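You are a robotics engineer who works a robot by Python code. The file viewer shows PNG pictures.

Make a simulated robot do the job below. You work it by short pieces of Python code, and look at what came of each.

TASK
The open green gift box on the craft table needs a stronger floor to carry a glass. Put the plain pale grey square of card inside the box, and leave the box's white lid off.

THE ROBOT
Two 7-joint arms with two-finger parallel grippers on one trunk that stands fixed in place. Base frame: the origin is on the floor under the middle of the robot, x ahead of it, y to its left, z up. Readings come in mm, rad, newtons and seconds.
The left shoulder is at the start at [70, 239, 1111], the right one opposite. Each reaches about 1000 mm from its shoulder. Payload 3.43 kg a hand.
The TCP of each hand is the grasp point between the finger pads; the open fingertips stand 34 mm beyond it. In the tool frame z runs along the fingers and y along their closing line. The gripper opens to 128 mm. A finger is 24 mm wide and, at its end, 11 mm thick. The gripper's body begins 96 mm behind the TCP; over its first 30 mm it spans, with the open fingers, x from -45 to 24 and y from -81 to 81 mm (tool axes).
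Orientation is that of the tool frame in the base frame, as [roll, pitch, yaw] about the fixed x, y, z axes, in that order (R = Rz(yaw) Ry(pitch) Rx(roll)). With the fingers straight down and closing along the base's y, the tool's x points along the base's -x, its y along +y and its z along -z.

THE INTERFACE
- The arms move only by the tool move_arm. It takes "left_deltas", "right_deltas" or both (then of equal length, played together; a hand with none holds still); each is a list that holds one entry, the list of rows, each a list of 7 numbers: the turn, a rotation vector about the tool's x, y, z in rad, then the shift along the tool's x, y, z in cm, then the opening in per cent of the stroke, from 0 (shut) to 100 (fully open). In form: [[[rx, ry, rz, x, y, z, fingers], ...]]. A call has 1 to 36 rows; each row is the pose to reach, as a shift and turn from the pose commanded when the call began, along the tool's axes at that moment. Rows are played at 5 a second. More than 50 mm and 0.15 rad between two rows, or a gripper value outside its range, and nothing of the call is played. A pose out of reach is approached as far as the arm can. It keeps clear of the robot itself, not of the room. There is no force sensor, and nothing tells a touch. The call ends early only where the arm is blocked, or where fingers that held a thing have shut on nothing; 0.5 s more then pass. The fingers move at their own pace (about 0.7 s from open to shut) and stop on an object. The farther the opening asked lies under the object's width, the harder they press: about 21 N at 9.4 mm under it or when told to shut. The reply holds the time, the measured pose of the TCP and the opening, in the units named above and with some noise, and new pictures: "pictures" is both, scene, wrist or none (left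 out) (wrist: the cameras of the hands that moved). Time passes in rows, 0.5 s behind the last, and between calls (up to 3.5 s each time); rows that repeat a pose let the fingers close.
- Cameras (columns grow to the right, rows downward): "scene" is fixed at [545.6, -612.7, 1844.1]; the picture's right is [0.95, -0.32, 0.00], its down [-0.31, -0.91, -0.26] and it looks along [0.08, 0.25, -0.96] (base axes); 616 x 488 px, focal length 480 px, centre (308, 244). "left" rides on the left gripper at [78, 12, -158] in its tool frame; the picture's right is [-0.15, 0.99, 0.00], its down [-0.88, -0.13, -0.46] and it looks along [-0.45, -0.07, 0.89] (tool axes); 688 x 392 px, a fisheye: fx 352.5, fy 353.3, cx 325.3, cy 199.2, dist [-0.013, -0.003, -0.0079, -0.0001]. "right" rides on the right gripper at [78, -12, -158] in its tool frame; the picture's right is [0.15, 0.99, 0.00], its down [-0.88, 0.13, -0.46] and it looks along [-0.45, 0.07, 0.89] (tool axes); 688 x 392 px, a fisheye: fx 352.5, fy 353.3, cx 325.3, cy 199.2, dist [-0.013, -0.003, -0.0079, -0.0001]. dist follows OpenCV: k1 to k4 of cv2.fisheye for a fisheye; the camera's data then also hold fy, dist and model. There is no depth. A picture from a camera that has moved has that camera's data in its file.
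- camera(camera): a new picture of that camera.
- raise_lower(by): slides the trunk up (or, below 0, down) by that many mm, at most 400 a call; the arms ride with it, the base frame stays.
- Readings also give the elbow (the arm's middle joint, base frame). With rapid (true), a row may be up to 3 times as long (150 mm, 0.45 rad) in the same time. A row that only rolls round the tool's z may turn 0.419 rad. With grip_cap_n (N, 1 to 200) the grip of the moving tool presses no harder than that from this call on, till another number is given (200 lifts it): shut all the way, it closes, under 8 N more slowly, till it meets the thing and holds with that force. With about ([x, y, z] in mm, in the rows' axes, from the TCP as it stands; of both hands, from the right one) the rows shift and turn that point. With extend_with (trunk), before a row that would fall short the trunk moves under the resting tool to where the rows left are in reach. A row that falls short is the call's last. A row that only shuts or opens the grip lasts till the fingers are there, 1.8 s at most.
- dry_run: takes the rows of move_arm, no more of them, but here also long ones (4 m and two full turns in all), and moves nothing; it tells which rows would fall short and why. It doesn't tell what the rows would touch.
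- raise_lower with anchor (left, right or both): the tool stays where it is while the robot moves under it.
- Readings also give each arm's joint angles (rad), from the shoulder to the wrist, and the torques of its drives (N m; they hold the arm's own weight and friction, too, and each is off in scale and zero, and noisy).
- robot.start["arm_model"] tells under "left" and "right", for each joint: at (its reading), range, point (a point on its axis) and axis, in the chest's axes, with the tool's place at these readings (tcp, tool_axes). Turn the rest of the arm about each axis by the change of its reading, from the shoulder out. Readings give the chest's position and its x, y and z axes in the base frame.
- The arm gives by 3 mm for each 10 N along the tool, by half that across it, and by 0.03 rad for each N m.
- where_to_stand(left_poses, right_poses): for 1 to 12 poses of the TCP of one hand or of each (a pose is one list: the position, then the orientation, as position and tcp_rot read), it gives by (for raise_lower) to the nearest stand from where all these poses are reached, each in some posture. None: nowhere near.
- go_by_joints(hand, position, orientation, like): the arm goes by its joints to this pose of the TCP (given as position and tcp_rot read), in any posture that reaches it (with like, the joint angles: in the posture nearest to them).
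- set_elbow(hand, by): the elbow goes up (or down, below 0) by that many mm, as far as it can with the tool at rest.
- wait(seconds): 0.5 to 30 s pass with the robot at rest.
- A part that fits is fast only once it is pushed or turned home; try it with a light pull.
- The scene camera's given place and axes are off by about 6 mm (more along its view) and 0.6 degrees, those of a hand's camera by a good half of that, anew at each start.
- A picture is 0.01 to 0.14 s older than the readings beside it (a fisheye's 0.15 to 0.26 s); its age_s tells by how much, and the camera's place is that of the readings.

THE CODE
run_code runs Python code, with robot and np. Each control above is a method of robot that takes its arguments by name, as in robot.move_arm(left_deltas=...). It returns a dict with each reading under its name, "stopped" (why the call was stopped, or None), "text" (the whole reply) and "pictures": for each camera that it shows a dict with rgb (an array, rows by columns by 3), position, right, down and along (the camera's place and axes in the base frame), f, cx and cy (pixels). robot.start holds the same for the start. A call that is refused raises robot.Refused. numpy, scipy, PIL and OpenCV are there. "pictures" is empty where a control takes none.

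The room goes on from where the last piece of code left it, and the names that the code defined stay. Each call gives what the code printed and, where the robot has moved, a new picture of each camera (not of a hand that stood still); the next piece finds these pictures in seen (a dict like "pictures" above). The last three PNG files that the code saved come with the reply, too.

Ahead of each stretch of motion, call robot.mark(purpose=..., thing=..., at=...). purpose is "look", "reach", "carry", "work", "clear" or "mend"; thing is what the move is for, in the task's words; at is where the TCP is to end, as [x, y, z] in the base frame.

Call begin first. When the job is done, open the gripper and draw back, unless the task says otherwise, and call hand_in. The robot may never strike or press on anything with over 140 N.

Request:
begin()

```text
The code runs in /workdir/runs/start0.
time_s: 0.0
left_position: [682.7, -85.1, 1133.4]
left_tcp_rot: [3.14, -0.001, -3.14]
left_finger_gap: 128.0
left_joint angles: [1.827, -0.15, -1.15, 0.759, 1.471, -2.014, 0.942]
left_joint torques: [26.02, 2.92, 4.88, 3.31, 0.13, 0.47, -0.15]
left_elbow: [474.6, 146.3, 1232.0]
right_position: [380.3, -460.3, 1124.1]
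right_tcp_rot: [3.139, -0.002, -3.141]
right_finger_gap: 128.0
right_joint angles: [0.147, 2.135, 0.164, 2.077, 2.211, -1.559, 0.508]
right_joint torques: [5.11, 17.67, 5.88, -4.94, 0.05, -0.1, 0.04]
right_elbow: [65.2, -598.8, 1348.0]
trunk travel left (down, up): [-591.0, 349.0]
chest position: [2.6, -2.1, 1110.3]
chest axes: [[1.0, -0.0002, -0.0034], [0.0002, 1.0, 0.0022], [0.0034, -0.0022, 1.0]]
at 0 s; pictures: scene, right, left
```

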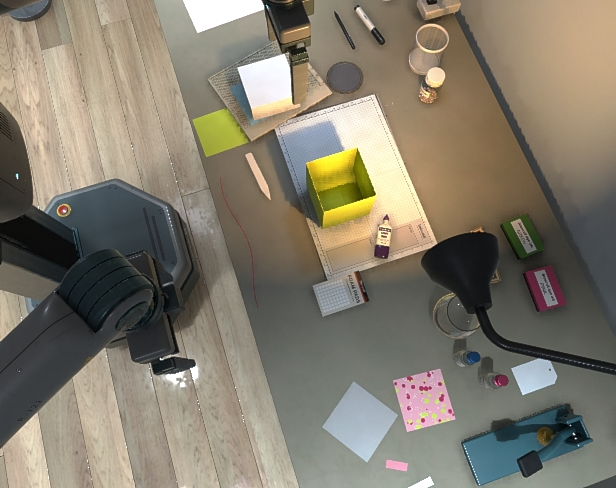

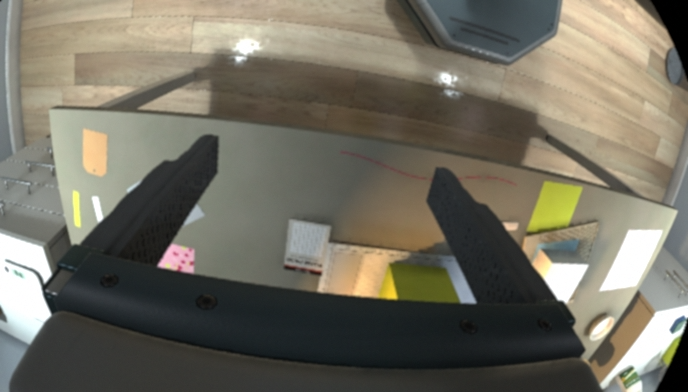

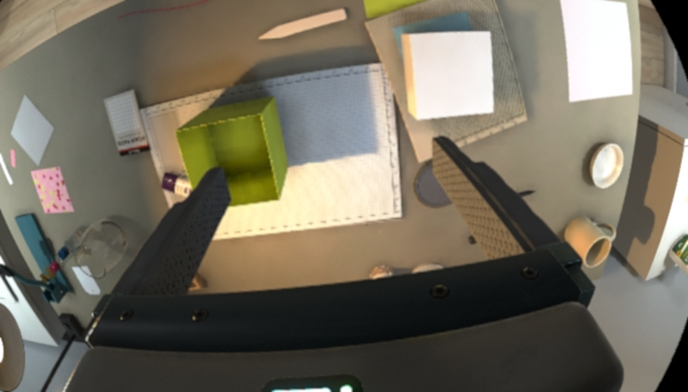

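```python
import numpy as np, cv2
from PIL import Image
S=robot.start
print(S.keys())
for k,p in S['pictures'].items():
    print(k,{a:b for a,b in p.items() if a!='rgb'})
print(S['text'])
print(S['arm_model'])
def up(p,box,s,name):
    im=Image.fromarray(p['rgb']).crop(box); im=im.resize((im.width*s,im.height*s),Image.BICUBIC); im.save(name)
P0=S['pictures']
up(P0['scene'],(150,0,616,488),3,'a.png')
up(P0['left'],(0,0,688,392),2,'b.png')
up(P0['right'],(0,0,688,392),2,'c.png')
```

```text
dict_keys(['stopped', 'text', 'time_s', 'left_position', 'left_tcp_rot', 'left_finger_gap', 'left_joint angles', 'left_joint torques', 'left_elbow', 'right_position', 'right_tcp_rot', 'right_finger_gap', 'right_joint angles', 'right_joint torques', 'right_elbow', 'trunk travel left (down, up)', 'chest position', 'chest axes', 'pictures', 'arm_model'])
scene {'position': array([ 545.6, -612.7, 1844.1]), 'right': array([ 0.9475, -0.3198,  0.    ]), 'down': array([-0.3085, -0.914 , -0.2637]), 'along': array([ 0.0843,  0.2498, -0.9646]), 'f': 480.3, 'cx': 308.0, 'cy': 244.0, 'age_s': 0.038}
right {'position': array([ 302. , -472.1, 1283.5]), 'right': array([-0.1463,  0.9892,  0.0029]), 'down': array([0.8809, 0.129 , 0.4554]), 'along': array([ 0.4502,  0.0691, -0.8903]), 'f': 352.5, 'cx': 325.3, 'cy': 199.2, 'fy': 353.3, 'dist': array([-0.013 , -0.003 , -0.0079, -0.0001]), 'model': 'fisheye', 'age_s': 0.224}
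left {'position': array([ 605.6,  -73.8, 1292.8]), 'right': array([ 1.453e-01,  9.894e-01, -3.000e-04]), 'down': array([ 0.8813, -0.1293,  0.4545]), 'along': array([ 0.4496, -0.0663, -0.8907]), 'f': 352.5, 'cx': 325.3, 'cy': 199.2, 'fy': 353.3, 'dist': array([-0.013 , -0.003 , -0.0079, -0.0001]), 'model': 'fisheye', 'age_s': 0.197}
time_s: 0.0
left_position: [682.7, -85.1, 1133.4]
left_tcp_rot: [3.14, -0.001, -3.14]
left_finger_gap: 128.0
left_joint angles: [1.827, -0.15, -1.15, 0.759, 1.471, -2.014, 0.942]
left_joint torques: [26.02, 2.92, 4.88, 3.31, 0.13, 0.47, -0.15]
left_elbow: [474.6, 146.3, 1232.0]
right_position: [380.3, -460.3, 1124.1]
right_tcp_rot: [3.139, -0.002, -3.141]
right_finger_gap: 128.0
right_joint angles: [0.147, 2.135, 0.164, 2.077, 2.211, -1.559, 0.508]
right_joint torques: [5.11, 17.67, 5.88, -4.94, 0.05, -0.1, 0.04]
right_elbow: [65.2, -598.8, 1348.0]
trunk travel left (down, up): [-591.0, 349.0]
chest position: [2.6, -2.1, 1110.3]
chest axes: [[1.0, -0.0002, -0.0034], [0.0002, 1.0, 0.0022], [0.0034, -0.0022, 1.0]]
{'left': {'at': [1.82788, -0.1501, -1.15, 0.75957, 1.47149, -2.01359, 0.9423], 'range': [[-1.15192, 2.96706], [-0.40143, 2.56563], [-2.56563, 2.56563], [0.03491, 2.51327], [-2.86234, 2.86234], [-2.00713, 2.00713], [-3.00197, 3.00197]], 'point': [[66.2, 165.8, 0.2], [66.2, 241.9, 0.0], [189.0, 222.8, 32.8], [467.7, 148.7, 121.1], [551.9, 88.2, 165.0], [673.1, -78.7, 264.4], [673.4, -78.8, 209.4]], 'axis': [[0.0, -1.0, 0.0022], [-0.2576, 0.0022, 0.9662], [-0.9554, 0.149, -0.2551], [0.1761, -0.406, -0.8968], [-0.5295, 0.7289, -0.434], [-0.8082, -0.5888, -0.0028], [-0.0058, 0.0033, 1.0]], 'slides': [False, False, False, False, False, False, False], 'tcp': [674.4, -79.4, 28.4], 'tool_axes': [[-1.0, -0.0011, -0.0058], [-0.0011, 1.0, -0.0033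], [0.0058, -0.0033, -1.0]]}, 'right': {'at': [0.14626, 2.13506, 0.16424, 2.07659, 2.21151, -1.55788, 0.50719], 'range': [[-1.15192, 2.96706], [-0.40143, 2.56563], [-2.56563, 2.56563], [0.03491, 2.51327], [-2.86234, 2.86234], [-2.00713, 2.00713], [-3.00197, 3.00197]], 'point': [[66.2, -160.8, 0.9], [66.2, -236.9, 1.1], [55.9, -345.4, 69.3], [63.2, -595.5, 237.8], [170.2, -565.9, 256.4], [370.2, -454.7, 254.3], [370.5, -454.8, 199.3]], 'axis': [[0.0, -1.0, 0.0022], [-0.9888, -0.0003, -0.1492], [-0.0798, -0.8438, 0.5308], [-0.2859, 0.5295, 0.7987], [0.874, 0.4858, -0.0092], [0.4859, -0.874, 0.005], [0.0058, -0.0025, -1.0]], 'slides': [False, False, False, False, False, False, False], 'tcp': [371.6, -455.3, 18.3], 'tool_axes': [[-1.0, -0.0002, -0.0058], [-0.0002, 1.0, -0.0025], [0.0058, -0.0025, -1.0]]}}
at 0 s; pictures: a.png, b.png, c.png
```

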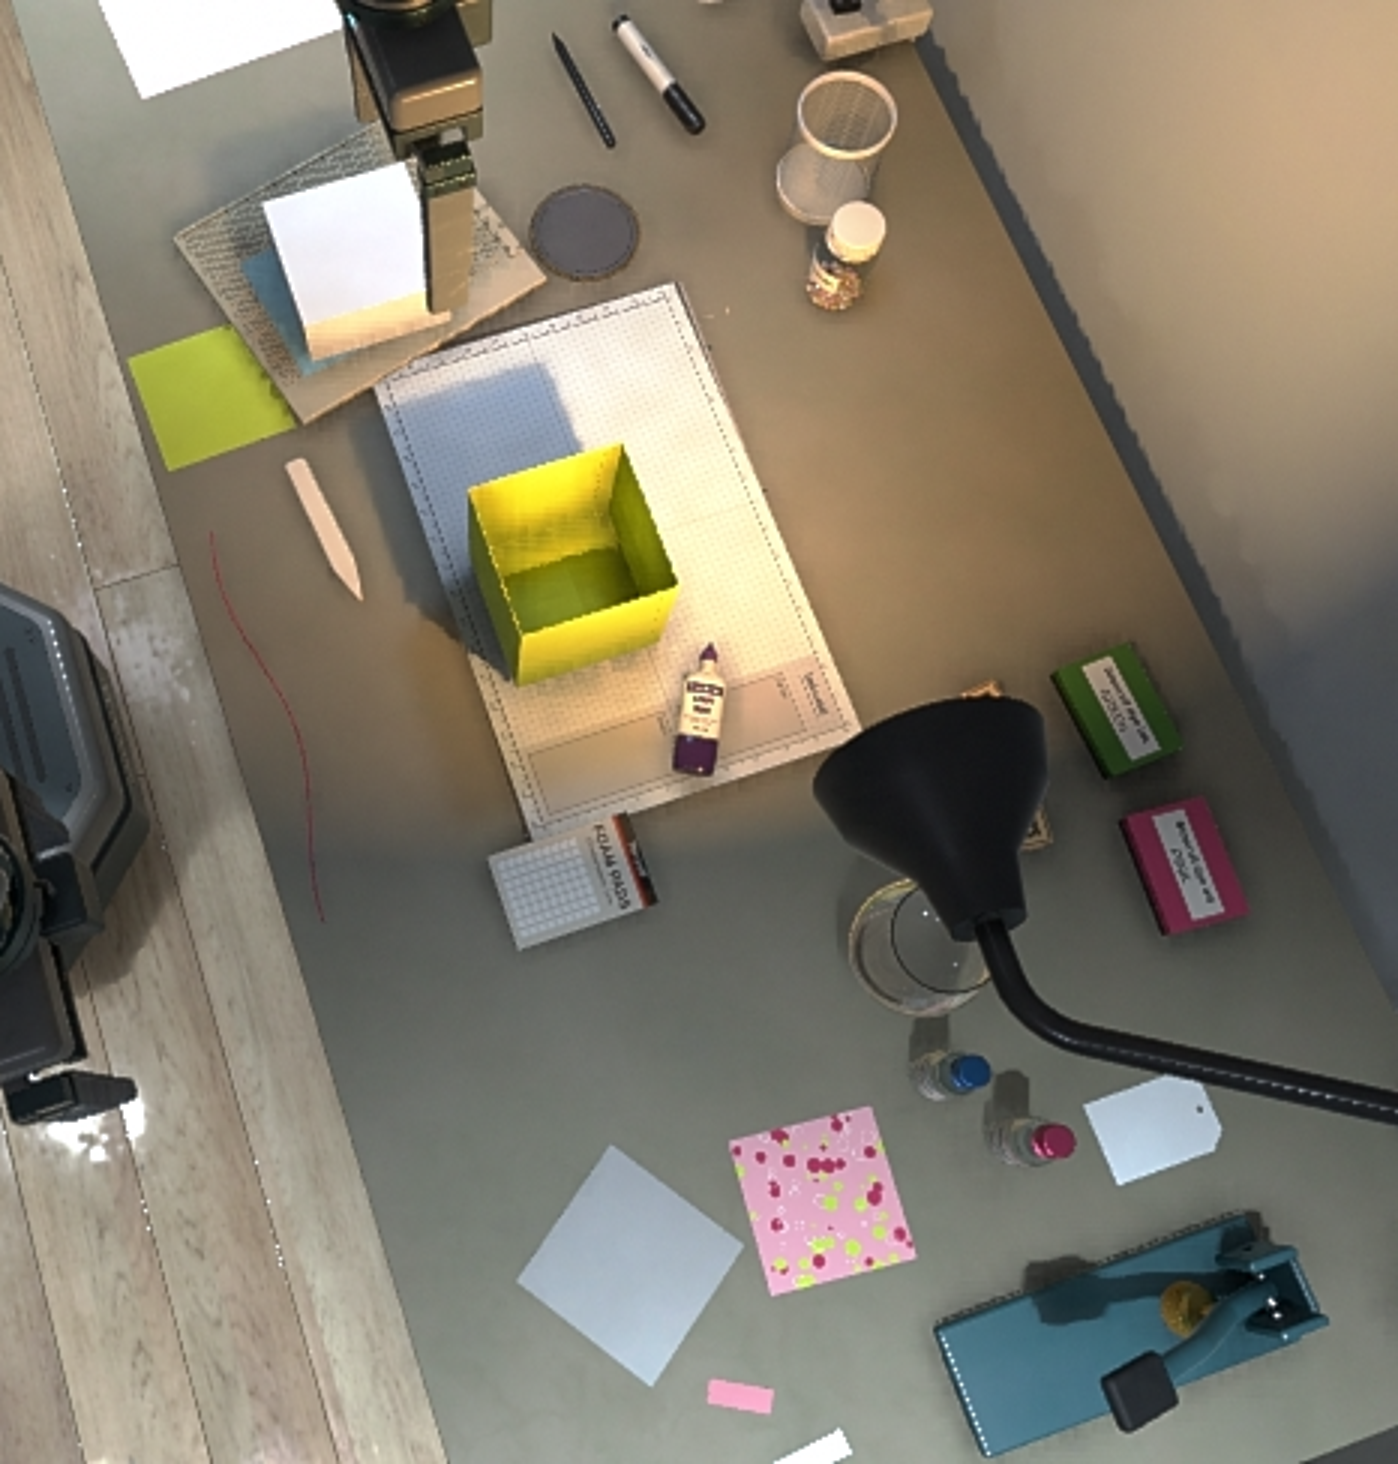

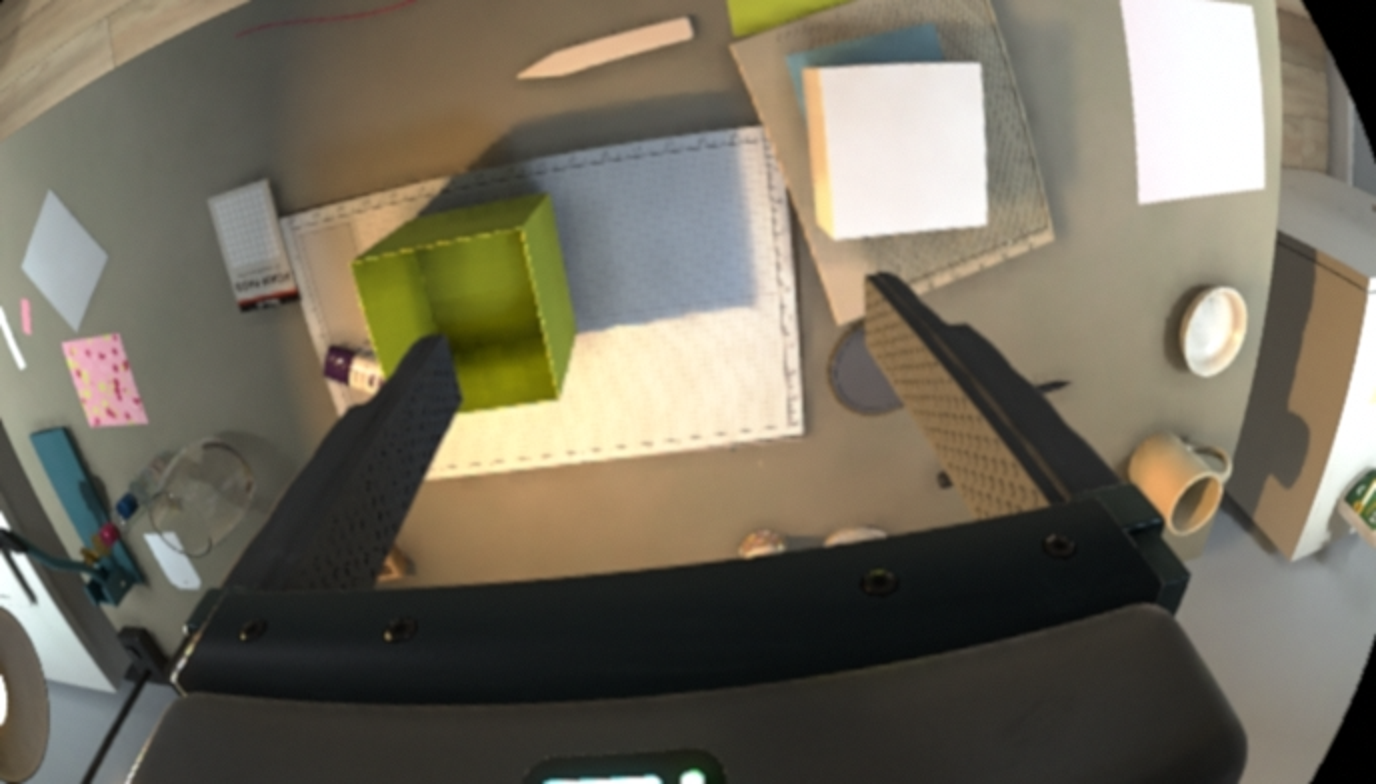

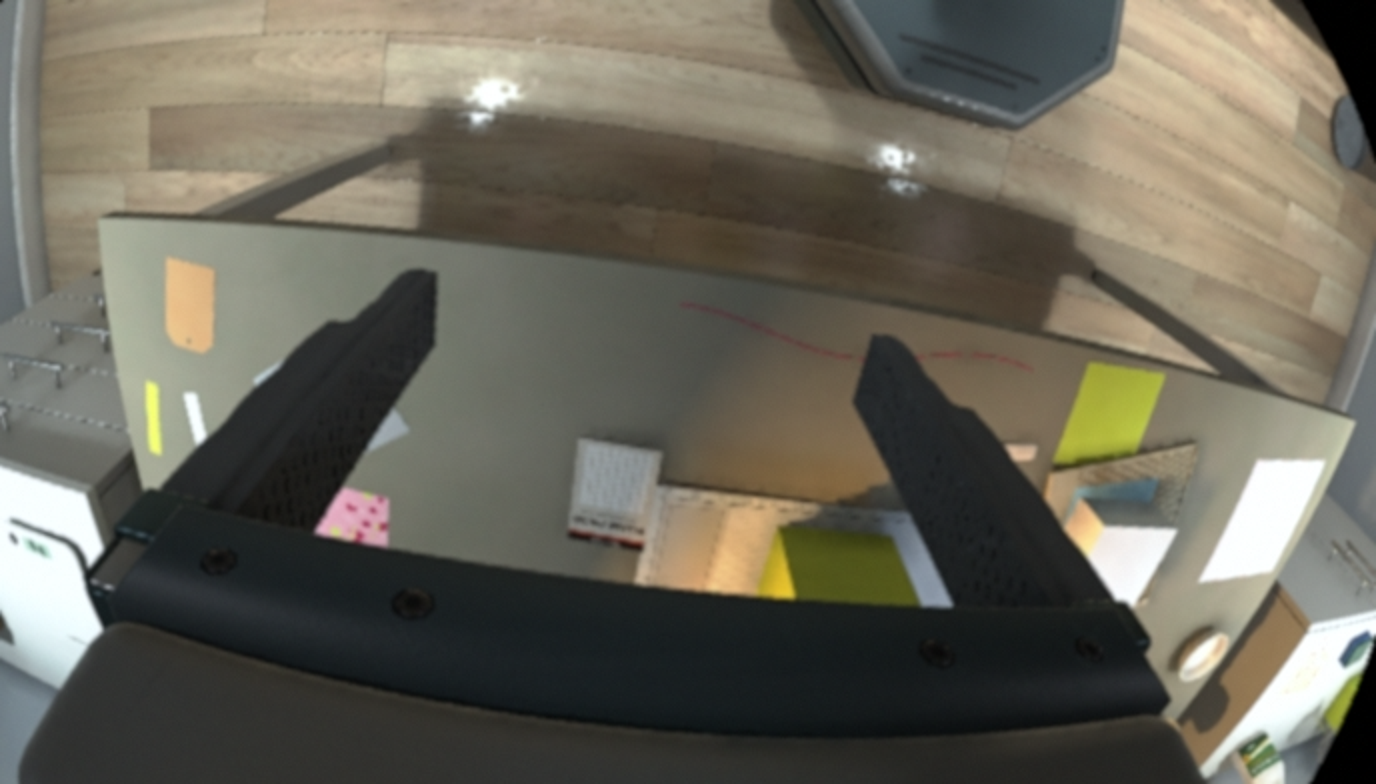

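```python
from scipy.spatial.transform import Rotation as Rot
def ray(p,u,v):
    if p.get('model')=='fisheye':
        K=np.array([[p['f'],0,p['cx']],[0,p['fy'],p['cy']],[0,0,1]])
        xd=(u-p['cx'])/p['f']; yd=(v-p['cy'])/p['fy']; td=np.hypot(xd,yd); k=p['dist']; t=td
        for i in range(30): t=td/(1+k[0]*t**2+k[1]*t**4+k[2]*t**6+k[3]*t**8)
        s=np.sin(t)/max(td,1e-9); d=np.array([xd*s,yd*s,np.cos(t)])
    else: d=np.array([(u-p['cx'])/p['f'],(v-p['cy'])/p['f'],1])
    d=d[0]*p['right']+d[1]*p['down']+d[2]*p['along']
    return np.array(p['position']),d/np.linalg.norm(d)
def proj(p,X):
    d=np.array(X,float)-p['position']; x,y,z=d@p['right'],d@p['down'],d@p['along']
    if p.get('model')=='fisheye':
        r=np.hypot(x,y); t=np.arctan2(r,z); k=p['dist']; td=t*(1+k[0]*t**2+k[1]*t**4+k[2]*t**6+k[3]*t**8)
        return np.array([p['cx']+p['f']*td*x/r,p['cy']+p['fy']*td*y/r]).T
    return np.array([p['cx']+p['f']*x/z,p['cy']+p['f']*y/z]).T
def onz(p,u,v,z):
    o,d=ray(p,u,v); return o+d*(z-o[2])/d[2]
def tri(*obs):
    A=np.zeros((3,3));b=np.zeros(3)
    for p,u,v in obs:
        o,d=ray(p,u,v); M=np.eye(3)-np.outer(d,d); A+=M;b+=M@o
    X=np.linalg.solve(A,b); return X,[np.round(proj(p,X)-(u,v),1) for p,u,v in obs]
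np.set_printoptions(precision=1,suppress=True)
sc=lambda x,y:(P0['scene'],150+(x+.5)/3-.5,(y+.5)/3-.5)
L=lambda x,y:(P0['left'],(x+.5)/2-.5,(y+.5)/2-.5)
R=lambda x,y:(P0['right'],(x+.5)/2-.5,(y+.5)/2-.5)
pts={'card far-left':[sc(612,1145),L(107,259),R(409,430)],'card near':[sc(517,1280),L(50,190)],'card right':[sc(652,1386),L(22,266)],'card far':[sc(743,1246),L(78,332)],
'pink':[sc(730,1140),L(120,334),R(389,496)],'matfar':[sc(680,283),L(803,435)],'foam':[sc(488,857),L(267,180),R(662,451)],'foam2':[sc(519,949),L(209,200),R(579,438)],
'bone':[sc(362,600),L(517,77)],'box rim NL':[sc(469,490),L(523,230)],'box rim NR':[sc(520,635),L(355,263)],'box rim FL':[sc(623,445),L(558,398)],
'box bot NR':[sc(517,684),R(780,528)],'lid':[sc(263,203),L(980,63)],'lid2':[sc(305,324),L(818,68)],'green':[sc(128,358),R(1165,374)],'green2':[sc(169,470),R(1090,363)]}
for k,o in pts.items(): print(k,*tri(*o))
up(P0['scene'],(290,135,400,245),9,'a.png')
up(P0['scene'],(310,365,420,475),9,'b.png')
up(P0['left'],(160,80,310,230),7,'c.png')
```

```text
card far-left [ 644.4 -653.5  728.2] [array([ 2. , -2.8]), array([-0.9, -1.1]), array([-1.6, -2.1])]
card near [ 544.2 -725.5  720. ] [array([ 1.8, -0.4]), array([-0.3, -1.8])]
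card right [ 611.7 -824.5  717.8] [array([ 1.3, -0.3]), array([-0.3, -1.1])]
card far [ 710.9 -756.5  716. ] [array([ 1.9, -0.7]), array([-0.6, -1.9])]
pink [ 729.2 -678.8  723. ] [array([ 1.7, -2.6]), array([-1. , -0.6]), array([-1., -2.])]
matfar [955.3  20.4 709.8] [array([ 1. , -1.5]), array([-1.4, -1.9])]
foam [ 624.7 -417.3  737.1] [array([ 1. , -3.3]), array([-1.2, -0.5]), array([-2.4, -2.4])]
foam2 [ 625.6 -492.3  729.8] [array([ 1.5, -3.2]), array([-1.3, -0.4]), array([-1.9, -2.8])]
bone [ 593.5 -181.2  714.3] [array([ 0.7, -0.1]), array([-0.1, -1. ])]
box rim NL [ 693.1 -172.2  845.4] [array([ 1.5, -0.7]), array([-0.7, -2.8])]
box rim NR [ 691.7 -294.5  848.1] [array([ 1.7, -0.8]), array([-0.8, -2.9])]
box rim FL [ 815.9 -173.6  846.6] [array([ 1.4, -1.3]), array([-1.3, -2.7])]
box bot NR [ 684.1 -297.7  759.5] [array([-1.1, -2.5]), array([-3.4, -0.6])]
lid [620.5 197.4 733.8] [array([ 0.1, -0. ]), array([ 0. , -0.2])]
lid2 [618.8  46.9 771. ] [array([ 0.3, -0.1]), array([ 0. , -0.5])]
green [465.2  73.7 762. ] [array([-1.9, -1.1]), array([-2.2,  0.9])]
green2 [470.6 -36.1 763.6] [array([-2. , -1.4]), array([-2.8,  0.8])]
at 0 s; pictures: a.png, b.png, c.png
```

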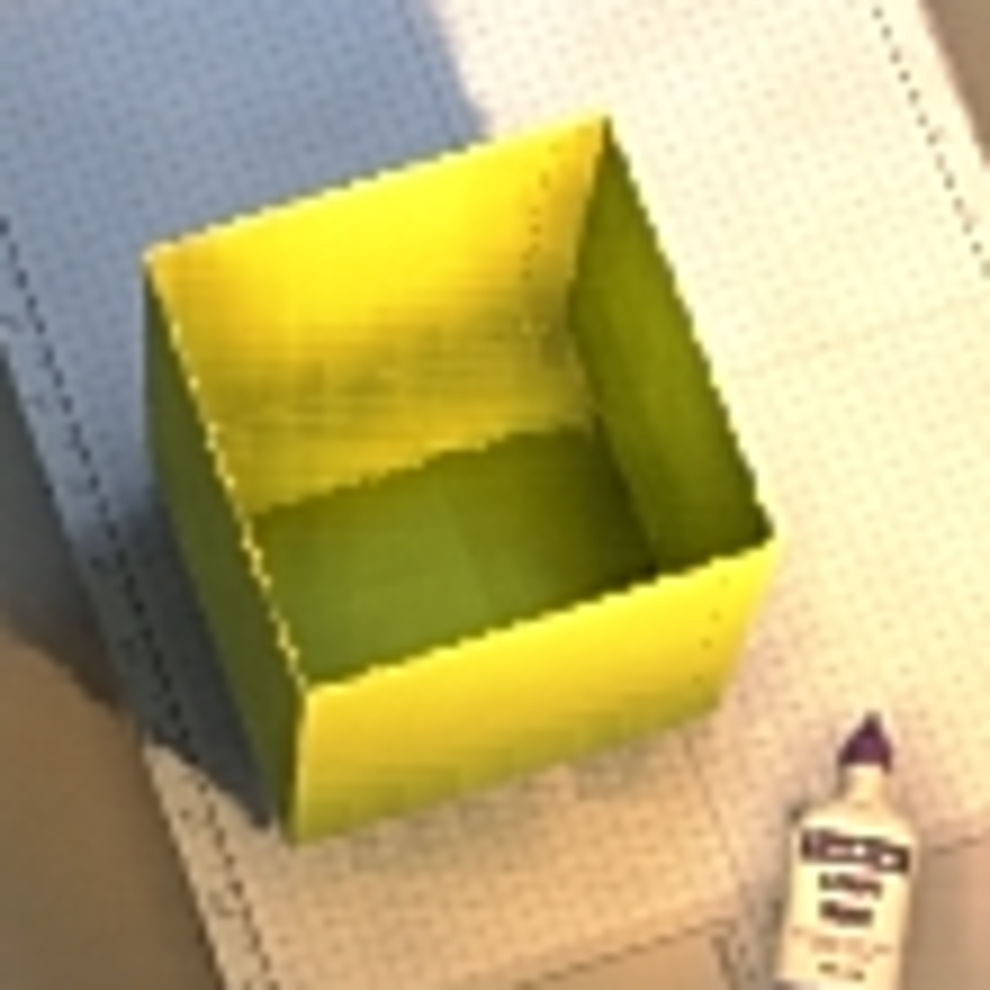

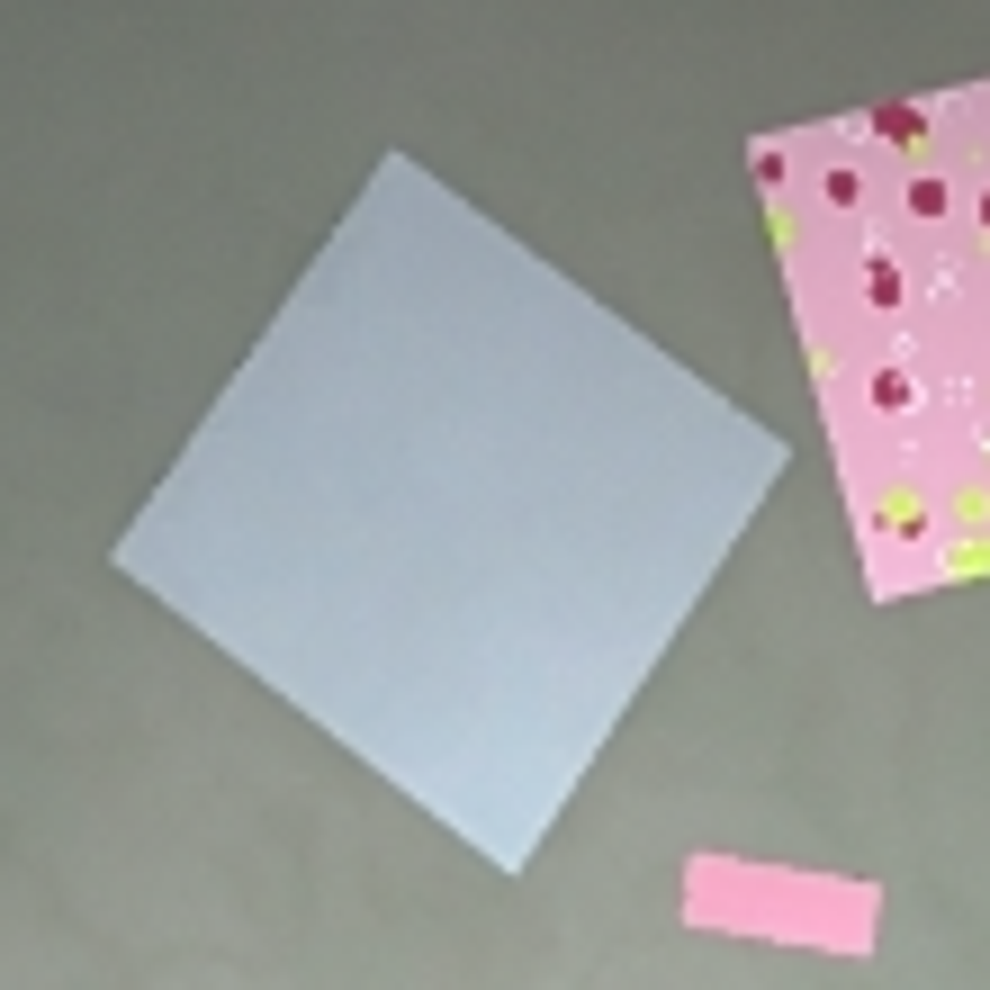

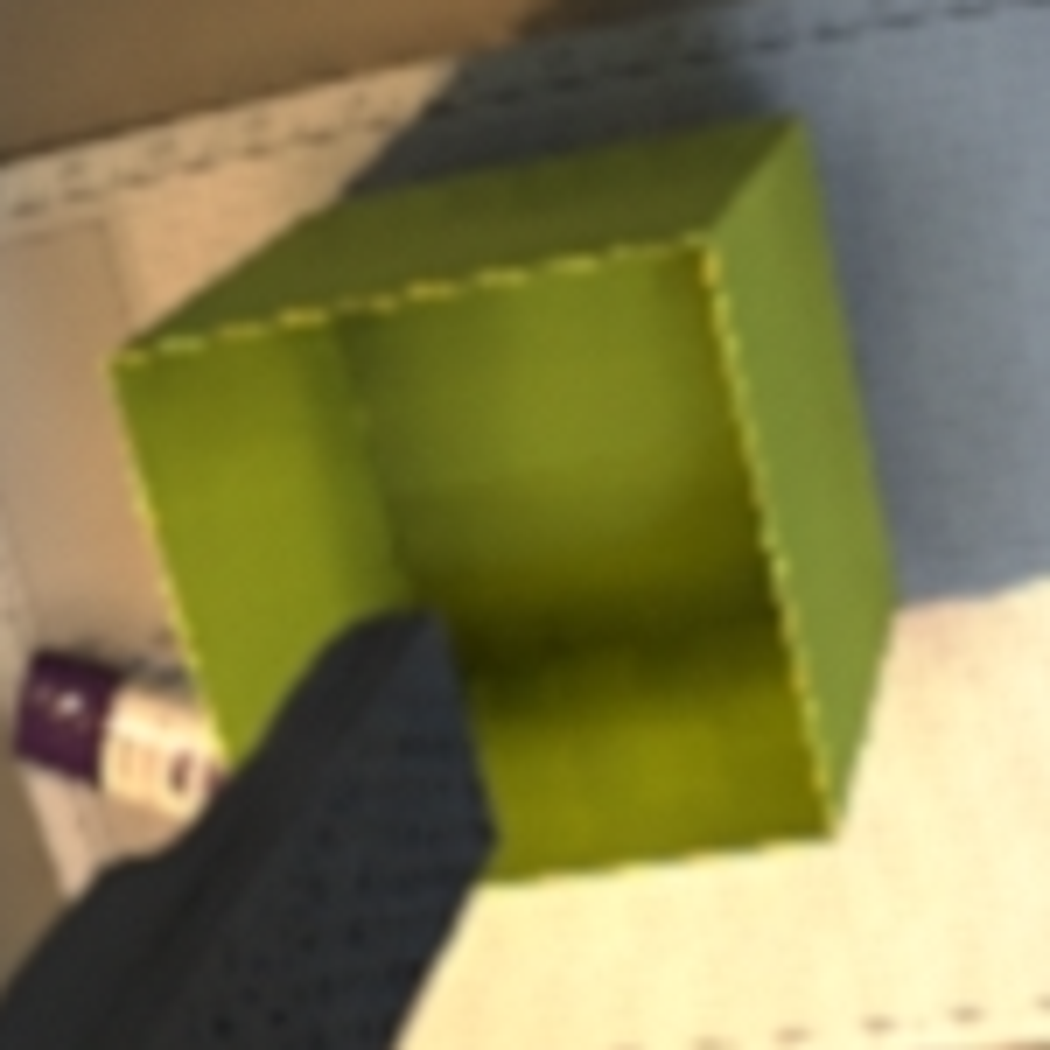

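```python
def avg(cam,n=6):
    ps=[robot.camera(camera=cam)['pictures'][cam] for i in range(n)]
    p=dict(ps[0]); p['rgbf']=np.mean([q['rgb'].astype(float) for q in ps],0); p['rgb']=p['rgbf'].round().astype(np.uint8)
    for k in ['position','right','down','along']: p[k]=np.mean([q[k] for q in ps],0)
    print(cam,'pos sd',np.std([q['position'] for q in ps],0).round(2).tolist(),np.std([q['along'] for q in ps],0).round(4).tolist())
    return p
A0={c:avg(c) for c in ['scene','left','right']}
for z in (720,735):
    print(z,'edge scene',[onz(*sc(*q),z) for q in [(15,0),(178,570),(325,1070),(450,1463)]])
    print(z,'edge right',[onz(*R(*q),z) for q in [(101,218),(420,236),(700,273),(1000,329),(1353,420)]])
    print('string end',onz(*sc(323,922),z),'tag',onz(*R(214,268),z),onz(*R(212,345),z))
print('lamp',tri(sc(920,765),L(10,695)))
for z in (1050,1100,1150,1200): print(z,[onz(*sc(*q),z) for q in [(815,785),(1040,710),(920,705),(990,925)]])
up(A0['left'],(0,200,200,392),5,'a.png')
up(A0['scene'],(290,135,400,245),9,'b.png')
up(A0['right'],(150,100,500,260),4,'c.png')
```

```text
scene pos sd [0.0, 0.0, 0.0] [0.0, 0.0, 0.0]
left pos sd [0.0, 0.0, 0.0] [0.0, 0.0, 0.0]
right pos sd [0.0, 0.0, 0.0] [0.0, 0.0, 0.0]
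720 edge scene [array([462.7, 493. , 720. ]), array([ 454.1, -108.7,  720. ]), array([ 450.9, -536.8,  720. ]), array([ 455.1, -825.3,  720. ])]
720 edge right [array([  463.8, -1013. ,   720. ]), array([ 462.6, -644.1,  720. ]), array([ 464.8, -405.3,  720. ]), array([ 467. , -115.8,  720. ]), array([467.8, 634.4, 720. ])]
string end [ 482.5 -428.6  720. ] tag [ 509.3 -859.4  720. ] [ 590.8 -871.   720. ]
735 edge scene [array([463.8, 478.2, 735. ]), array([ 455.3, -115.4,  735. ]), array([ 452.1, -537.8,  735. ]), array([ 456.3, -822.5,  735. ])]
735 edge right [array([ 459.5, -998.6,  735. ]), array([ 458.4, -639.6,  735. ]), array([ 460.5, -407. ,  735. ]), array([ 462.6, -125.3,  735. ]), array([463.4, 604.9, 735. ])]
string end [ 483.3 -431.1  735. ] tag [ 503.7 -849.1  735. ] [ 583.1 -860.4  735. ]
lamp (array([ 823.1, -514.6, 1137.1]), [array([ 4. , -3.3]), array([-2.8, -5.6])])
1050 [array([ 787.5, -497.5, 1050. ]), array([ 926.6, -497.8, 1050. ]), array([ 862.5, -473. , 1050. ]), array([ 848.9, -601.8, 1050. ])]
1100 [array([ 772.3, -504.7, 1100. ]), array([ 902.6, -505. , 1100. ]), array([ 842.6, -481.8, 1100. ]), array([ 829.8, -602.5, 1100. ])]
1150 [array([ 757., -512., 1150.]), array([ 878.6, -512.2, 1150. ]), array([ 822.6, -490.6, 1150. ]), array([ 810.7, -603.2, 1150. ])]
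1200 [array([ 741.8, -519.2, 1200. ]), array([ 854.6, -519.5, 1200. ]), array([ 802.7, -499.4, 1200. ]), array([ 791.6, -603.9, 1200. ])]
at 0 s; pictures: a.png, b.png, c.png
```

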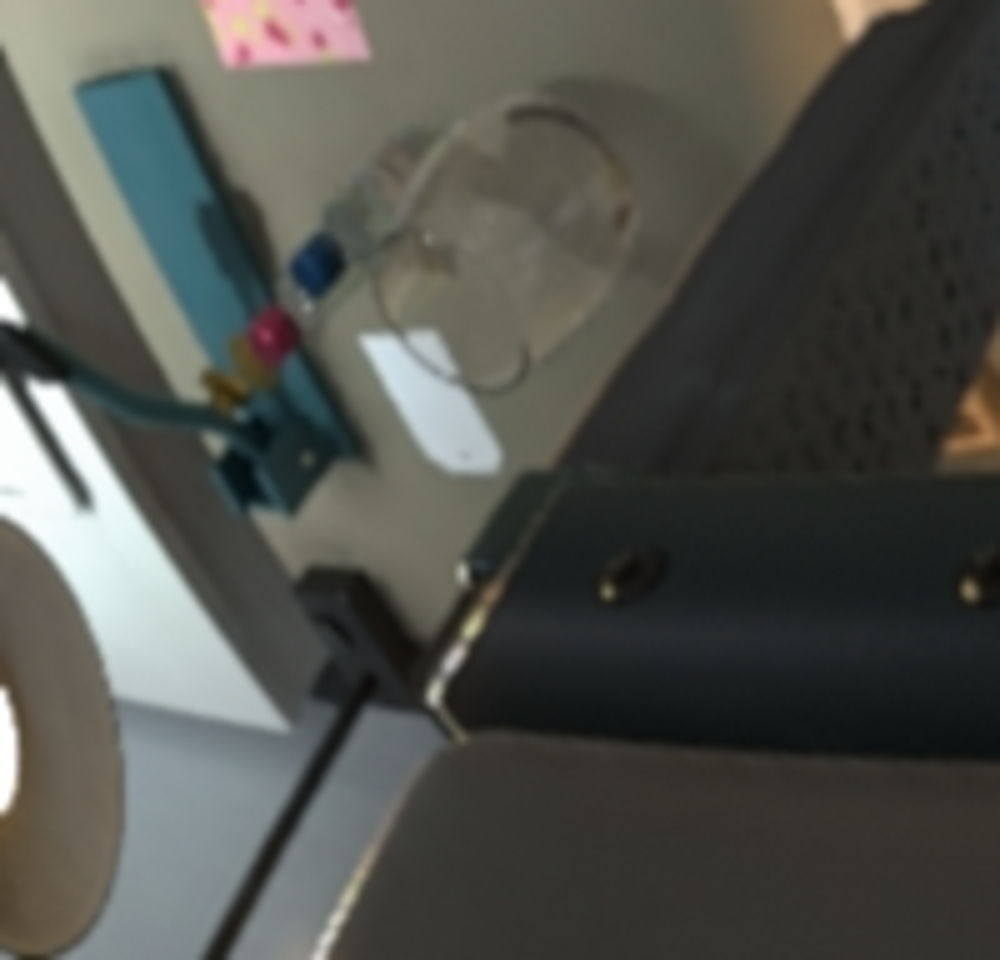

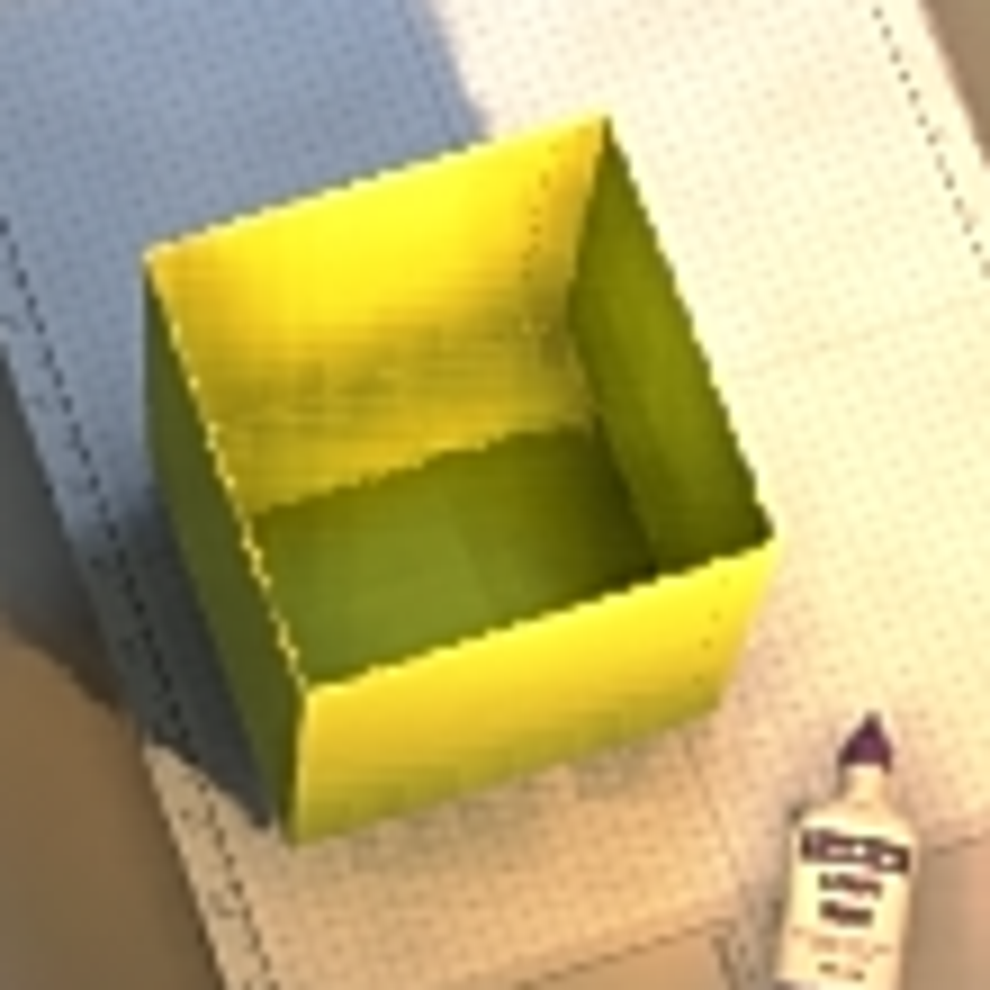

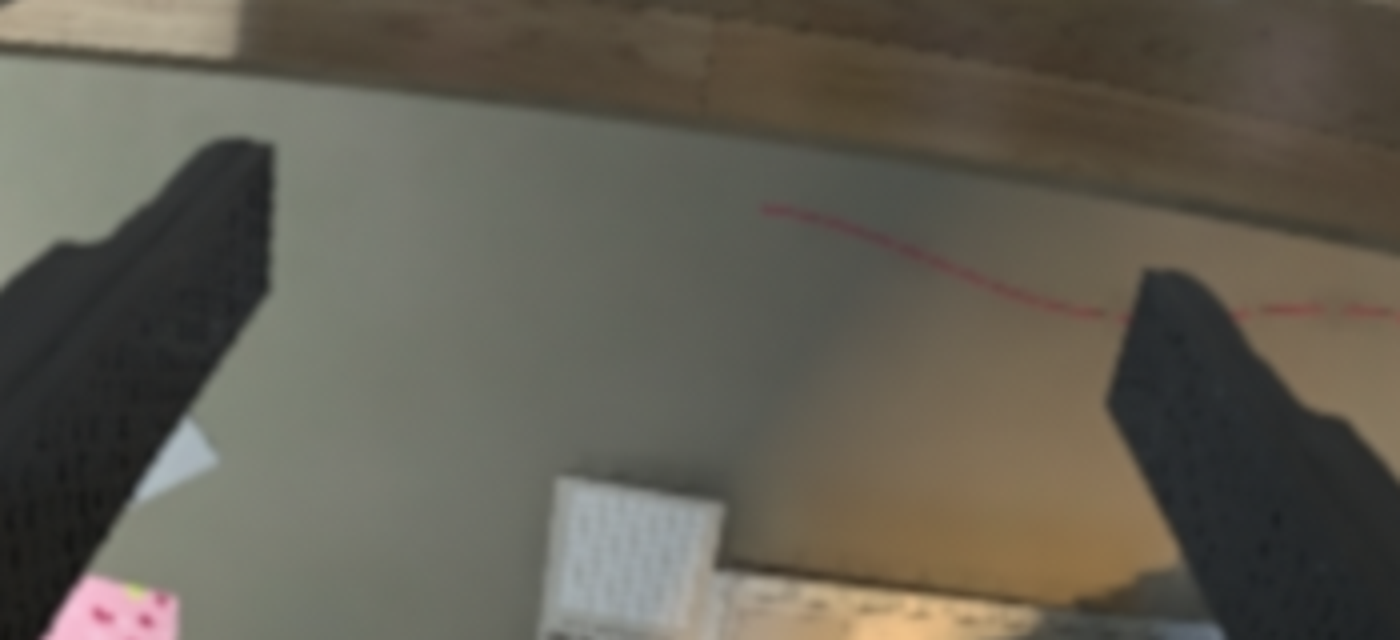

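```python
from scipy.spatial.transform import Slerp
def Rz(a): return Rot.from_euler('z',a,degrees=True).as_matrix()
def Ry(a): return Rot.from_euler('y',a,degrees=True).as_matrix()
def Rx(a): return Rot.from_euler('x',a,degrees=True).as_matrix()
RD=np.diag([-1.,1,-1])
def rpy(Rm): return Rot.from_matrix(Rm).as_euler('xyz').tolist()
def Rm(r): return Rot.from_euler('xyz',r).as_matrix()
cmd={'p':np.array(S['right_position'],float),'R':Rm(S['right_tcp_rot']),'g':100.}
def rows(poses,c=None):
    c=c or cmd
    return [[*Rot.from_matrix(c['R'].T@R_).as_rotvec().tolist(),*(c['R'].T@(np.array(p)-c['p'])/10).tolist(),float(g)] for p,R_,g in poses]
for y in (-64,64):
  for x in (-12,12):
    X=cmd['p']+cmd['R']@np.array([x,y,34]); print(x,y,(proj(A0['right'],X)-(150,100)+.5)*4-.5)
RP=np.array([[0,1,0],[0,0,1],[1,0,0.]]).T   # x=+y, y=+z, z=+x
RP2=RP@Rz(180)
RI=Rx(30)@RD
print(RI)
for name,rp,yy in [('A',RP,-720),('A',RP,-620),('B',RP2,-720)]:
    seq=[((600,-720,900),RD,50),((630,-740,762),RD,50),((500,yy,762),Rz(-35)@RD,50),((450,yy,810),Rz(-35)@RD,50),((360,yy,760),rp,30),((410,yy,728),rp,30),((420,yy,850),rp,0),((650,-300,1030),RI,0),((753,-280,990),RI,0),((753,-240,850),RI,0)]
    r=robot.dry_run(right_deltas=[rows(seq)]); print(name,yy,r['text'])
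```

```text
-12 -64 [277.7 298.1]
12 -64 [282.2 149.5]
-12 64 [1089.1  406.1]
12 64 [1128.7  267.3]
[[-1.   0.   0. ]
 [ 0.   0.9  0.5]
 [ 0.   0.5 -0.9]]
A -720 right hand would fall short: row 2, 3 (row 2: joint 1, 5 at its end (1 is at the shoulder); short by 72.0 mm and 0.0 rad; another posture of the arm reaches the last pose; with extend_with the robot looks for a place from which the rows are in reach)
A -620 right hand would fall short: row 2, 3 (row 2: joint 1, 5 at its end (1 is at the shoulder); short by 72.0 mm and 0.0 rad; another posture of the arm reaches the last pose; with extend_with the robot looks for a place from which the rows are in reach)
B -720 right hand would fall short: row 2, 3 (row 2: joint 1, 5 at its end (1 is at the shoulder); short by 72.0 mm and 0.0 rad; another posture of the arm reaches the last pose; with extend_with the robot looks for a place from which the rows are in reach)
at 0 s; pictures: scene
```

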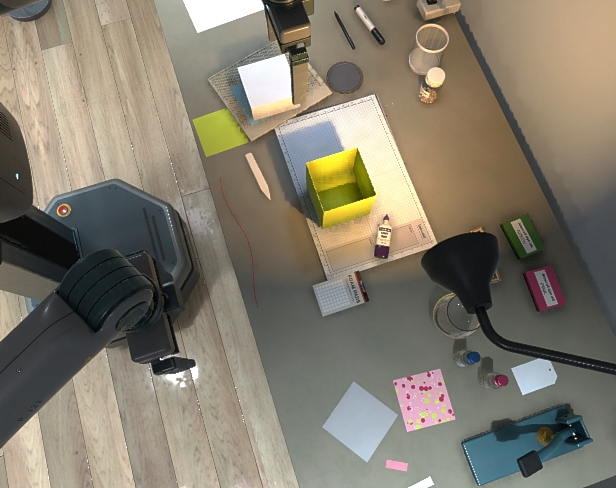

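```python
from scipy.optimize import least_squares
AM=S['arm_model']['right']; CH=np.array(S['chest position']); CA=np.array(S['chest axes']).T
def fk(q,dz=0):
    Rr=np.eye(3); t=np.zeros(3); pts=[]
    for i in range(7):
        a=np.array(AM['axis'][i]); a/=np.linalg.norm(a); p=np.array(AM['point'][i]); pts.append(Rr@p+t)
        Ri=Rot.from_rotvec(a*(q[i]-AM['at'][i])).as_matrix(); t=Rr@(p-Ri@p)+t; Rr=Rr@Ri
    w=lambda x:CA@x+CH+[0,0,dz]
    return w(Rr@np.array(AM['tcp'])+t),CA@Rr@np.array(AM['tool_axes']).T,[w(p) for p in pts]
rg=np.array(AM['range'])
def ik(p,R_,q0,dz=0):
    def f(q):
        a,b,_=fk(q,dz); return np.r_[a-p,200*Rot.from_matrix(b.T@R_).as_rotvec(),2*(q-q0)]
    s=least_squares(f,np.clip(q0,rg[:,0]+1e-3,rg[:,1]-1e-3),bounds=(rg[:,0],rg[:,1])); return s.x,np.linalg.norm(s.fun[:6])
def show(seq,q=None,dz=0):
    q=np.array(S['right_joint angles']) if q is None else np.array(q)
    p0,R0,_=fk(q,dz)
    for p,R_,g in seq:
        sl=Slerp([0,1],Rot.from_matrix([R0,R_]))
        for t in np.linspace(0,1,6)[1:]: q,e=ik(p0+(np.array(p)-p0)*t,sl(t).as_matrix(),q,dz)
        p0=np.array(p,float);R0=R_
        print(np.array(p),np.round(q,2).tolist(),round(e,1),fk(q,dz)[2][3])
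for name,y0,c in [('yaw0',0,(610,-720)),('yaw-55',-55,(620,-710))]:
    yy=-680
    seq=[((560,-680,900),Rz(y0)@RD,50),((*c,762),Rz(y0)@RD,50),((500,yy,762),Rz(y0-35)@RD,50),((450,yy,810),Rz(y0-35)@RD,50),((360,yy,760),RP,30),((410,yy,728),RP,30),((420,yy,850),RP,0),((650,-300,1030),RI,0),((753,-280,990),RI,0),((753,-240,850),RI,0)]
    print(name,robot.dry_run(right_deltas=[rows(seq)])['text']); show(seq)
    print(robot.where_to_stand(right_poses=[[*p,*rpy(R_)] for p,R_,g in seq])['text'])
```

```text
yaw0 right hand would fall short: row 2, 3 (row 2: joint 1, 5 at its end (1 is at the shoulder); short by 30.0 mm and 0.0 rad; another posture of the arm reaches the last pose; with extend_with the robot looks for a place from which the rows are in reach)
[ 560 -680  900] [-0.8, 2.08, 0.32, 1.25, 2.11, -1.21, -0.14] 0.0 [ 246.5 -608.  1240.6]
[ 610 -720  762] [-1.15, 2.32, -0.0, 1.03, 2.74, -0.8, -0.51] 23.0 [ 347.3 -554.1 1198.9]
[ 500 -680  762] [-0.94, 2.34, -0.29, 1.41, 2.83, -0.61, 0.04] 0.0 [ 322.6 -553.5 1256.6]
[ 450 -680  810] [-0.72, 2.35, -0.47, 1.59, 2.8, -0.58, 0.02] 0.0 [ 281.7 -554.  1310.9]
[ 360 -680  760] [2.36, 2.52, -2.45, 1.67, 2.86, -0.53, -0.44] 0.0 [-149.8 -504.8  853.3]
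[ 410 -680  728] [2.52, 2.49, -2.56, 1.56, 2.84, -0.52, -0.48] 0.0 [-102.4 -511.5  825.8]
[ 420 -680  850] [2.32, 2.36, -2.4, 1.82, 2.86, -0.31, -0.29] 0.0 [-127.1 -555.6  896. ]
[ 650 -300 1030] [1.95, 0.9, -1.84, 1.44, 2.25, -1.37, 0.48] 0.0 [ 342.2 -555.7 1208.6]
[ 753 -280  990] [1.8, 0.64, -1.82, 0.98, 2.29, -1.42, 0.28] 0.0 [ 422.9 -470.8 1184.7]
[ 753 -240  850] [1.61, 0.61, -1.85, 1.05, 2.25, -1.19, 0.26] 0.0 [ 436.9 -460.6 1116.9]
by: -100.0
yaw-55 right hand would fall short: row 2, 3 (row 2: joint 1 at its end (1 is at the shoulder); short by 34.0 mm and 0.0 rad; another posture of the arm reaches the last pose; with extend_with the robot looks for a place from which the rows are in reach)
[ 560 -680  900] [-0.77, 2.13, 0.22, 1.25, 2.19, -1.15, 0.79] 0.0 [ 253.9 -599.  1254.8]
[ 620 -710  762] [-1.15, 2.34, -0.0, 1.04, 2.74, -0.79, 0.46] 25.0 [ 353.1 -548.1 1201.5]
[ 500 -680  762] [-0.94, 2.34, -0.29, 1.41, 2.84, -0.61, 1.0] 0.0 [ 322.8 -553.4 1256.6]
[ 450 -680  810] [-0.72, 2.35, -0.47, 1.59, 2.8, -0.58, 0.98] 0.0 [ 281.9 -553.8 1310.9]
[ 360 -680  760] [0.09, 1.61, -1.51, 1.67, 1.58, 1.42, 1.51] 0.0 [  72.3 -668.4 1094. ]
[ 410 -680  728] [0.16, 1.51, -1.45, 1.56, 1.58, 1.29, 1.52] 0.0 [  81.8 -664.6 1053. ]
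[ 420 -680  850] [0.2, 1.77, -1.4, 1.82, 1.63, 1.21, 1.51] 0.0 [  63.4 -665.1 1165.6]
[ 650 -300 1030] [-0.74, 2.57, 0.28, 1.45, -0.07, 1.07, 3.0] 9.3 [ 336.6 -464.7 1359.6]
[ 753 -280  990] [-1.07, 2.57, 0.61, 1.07, -0.2, 1.16, 3.0] 30.1 [ 406.4 -456.7 1263.3]
[ 753 -240  850] [-1.15, 2.57, 0.54, 1.34, -0.19, 0.74, 3.0] 43.9 [ 416.8 -458.2 1235. ]
by: -100.0
at 0 s; pictures: scene
```

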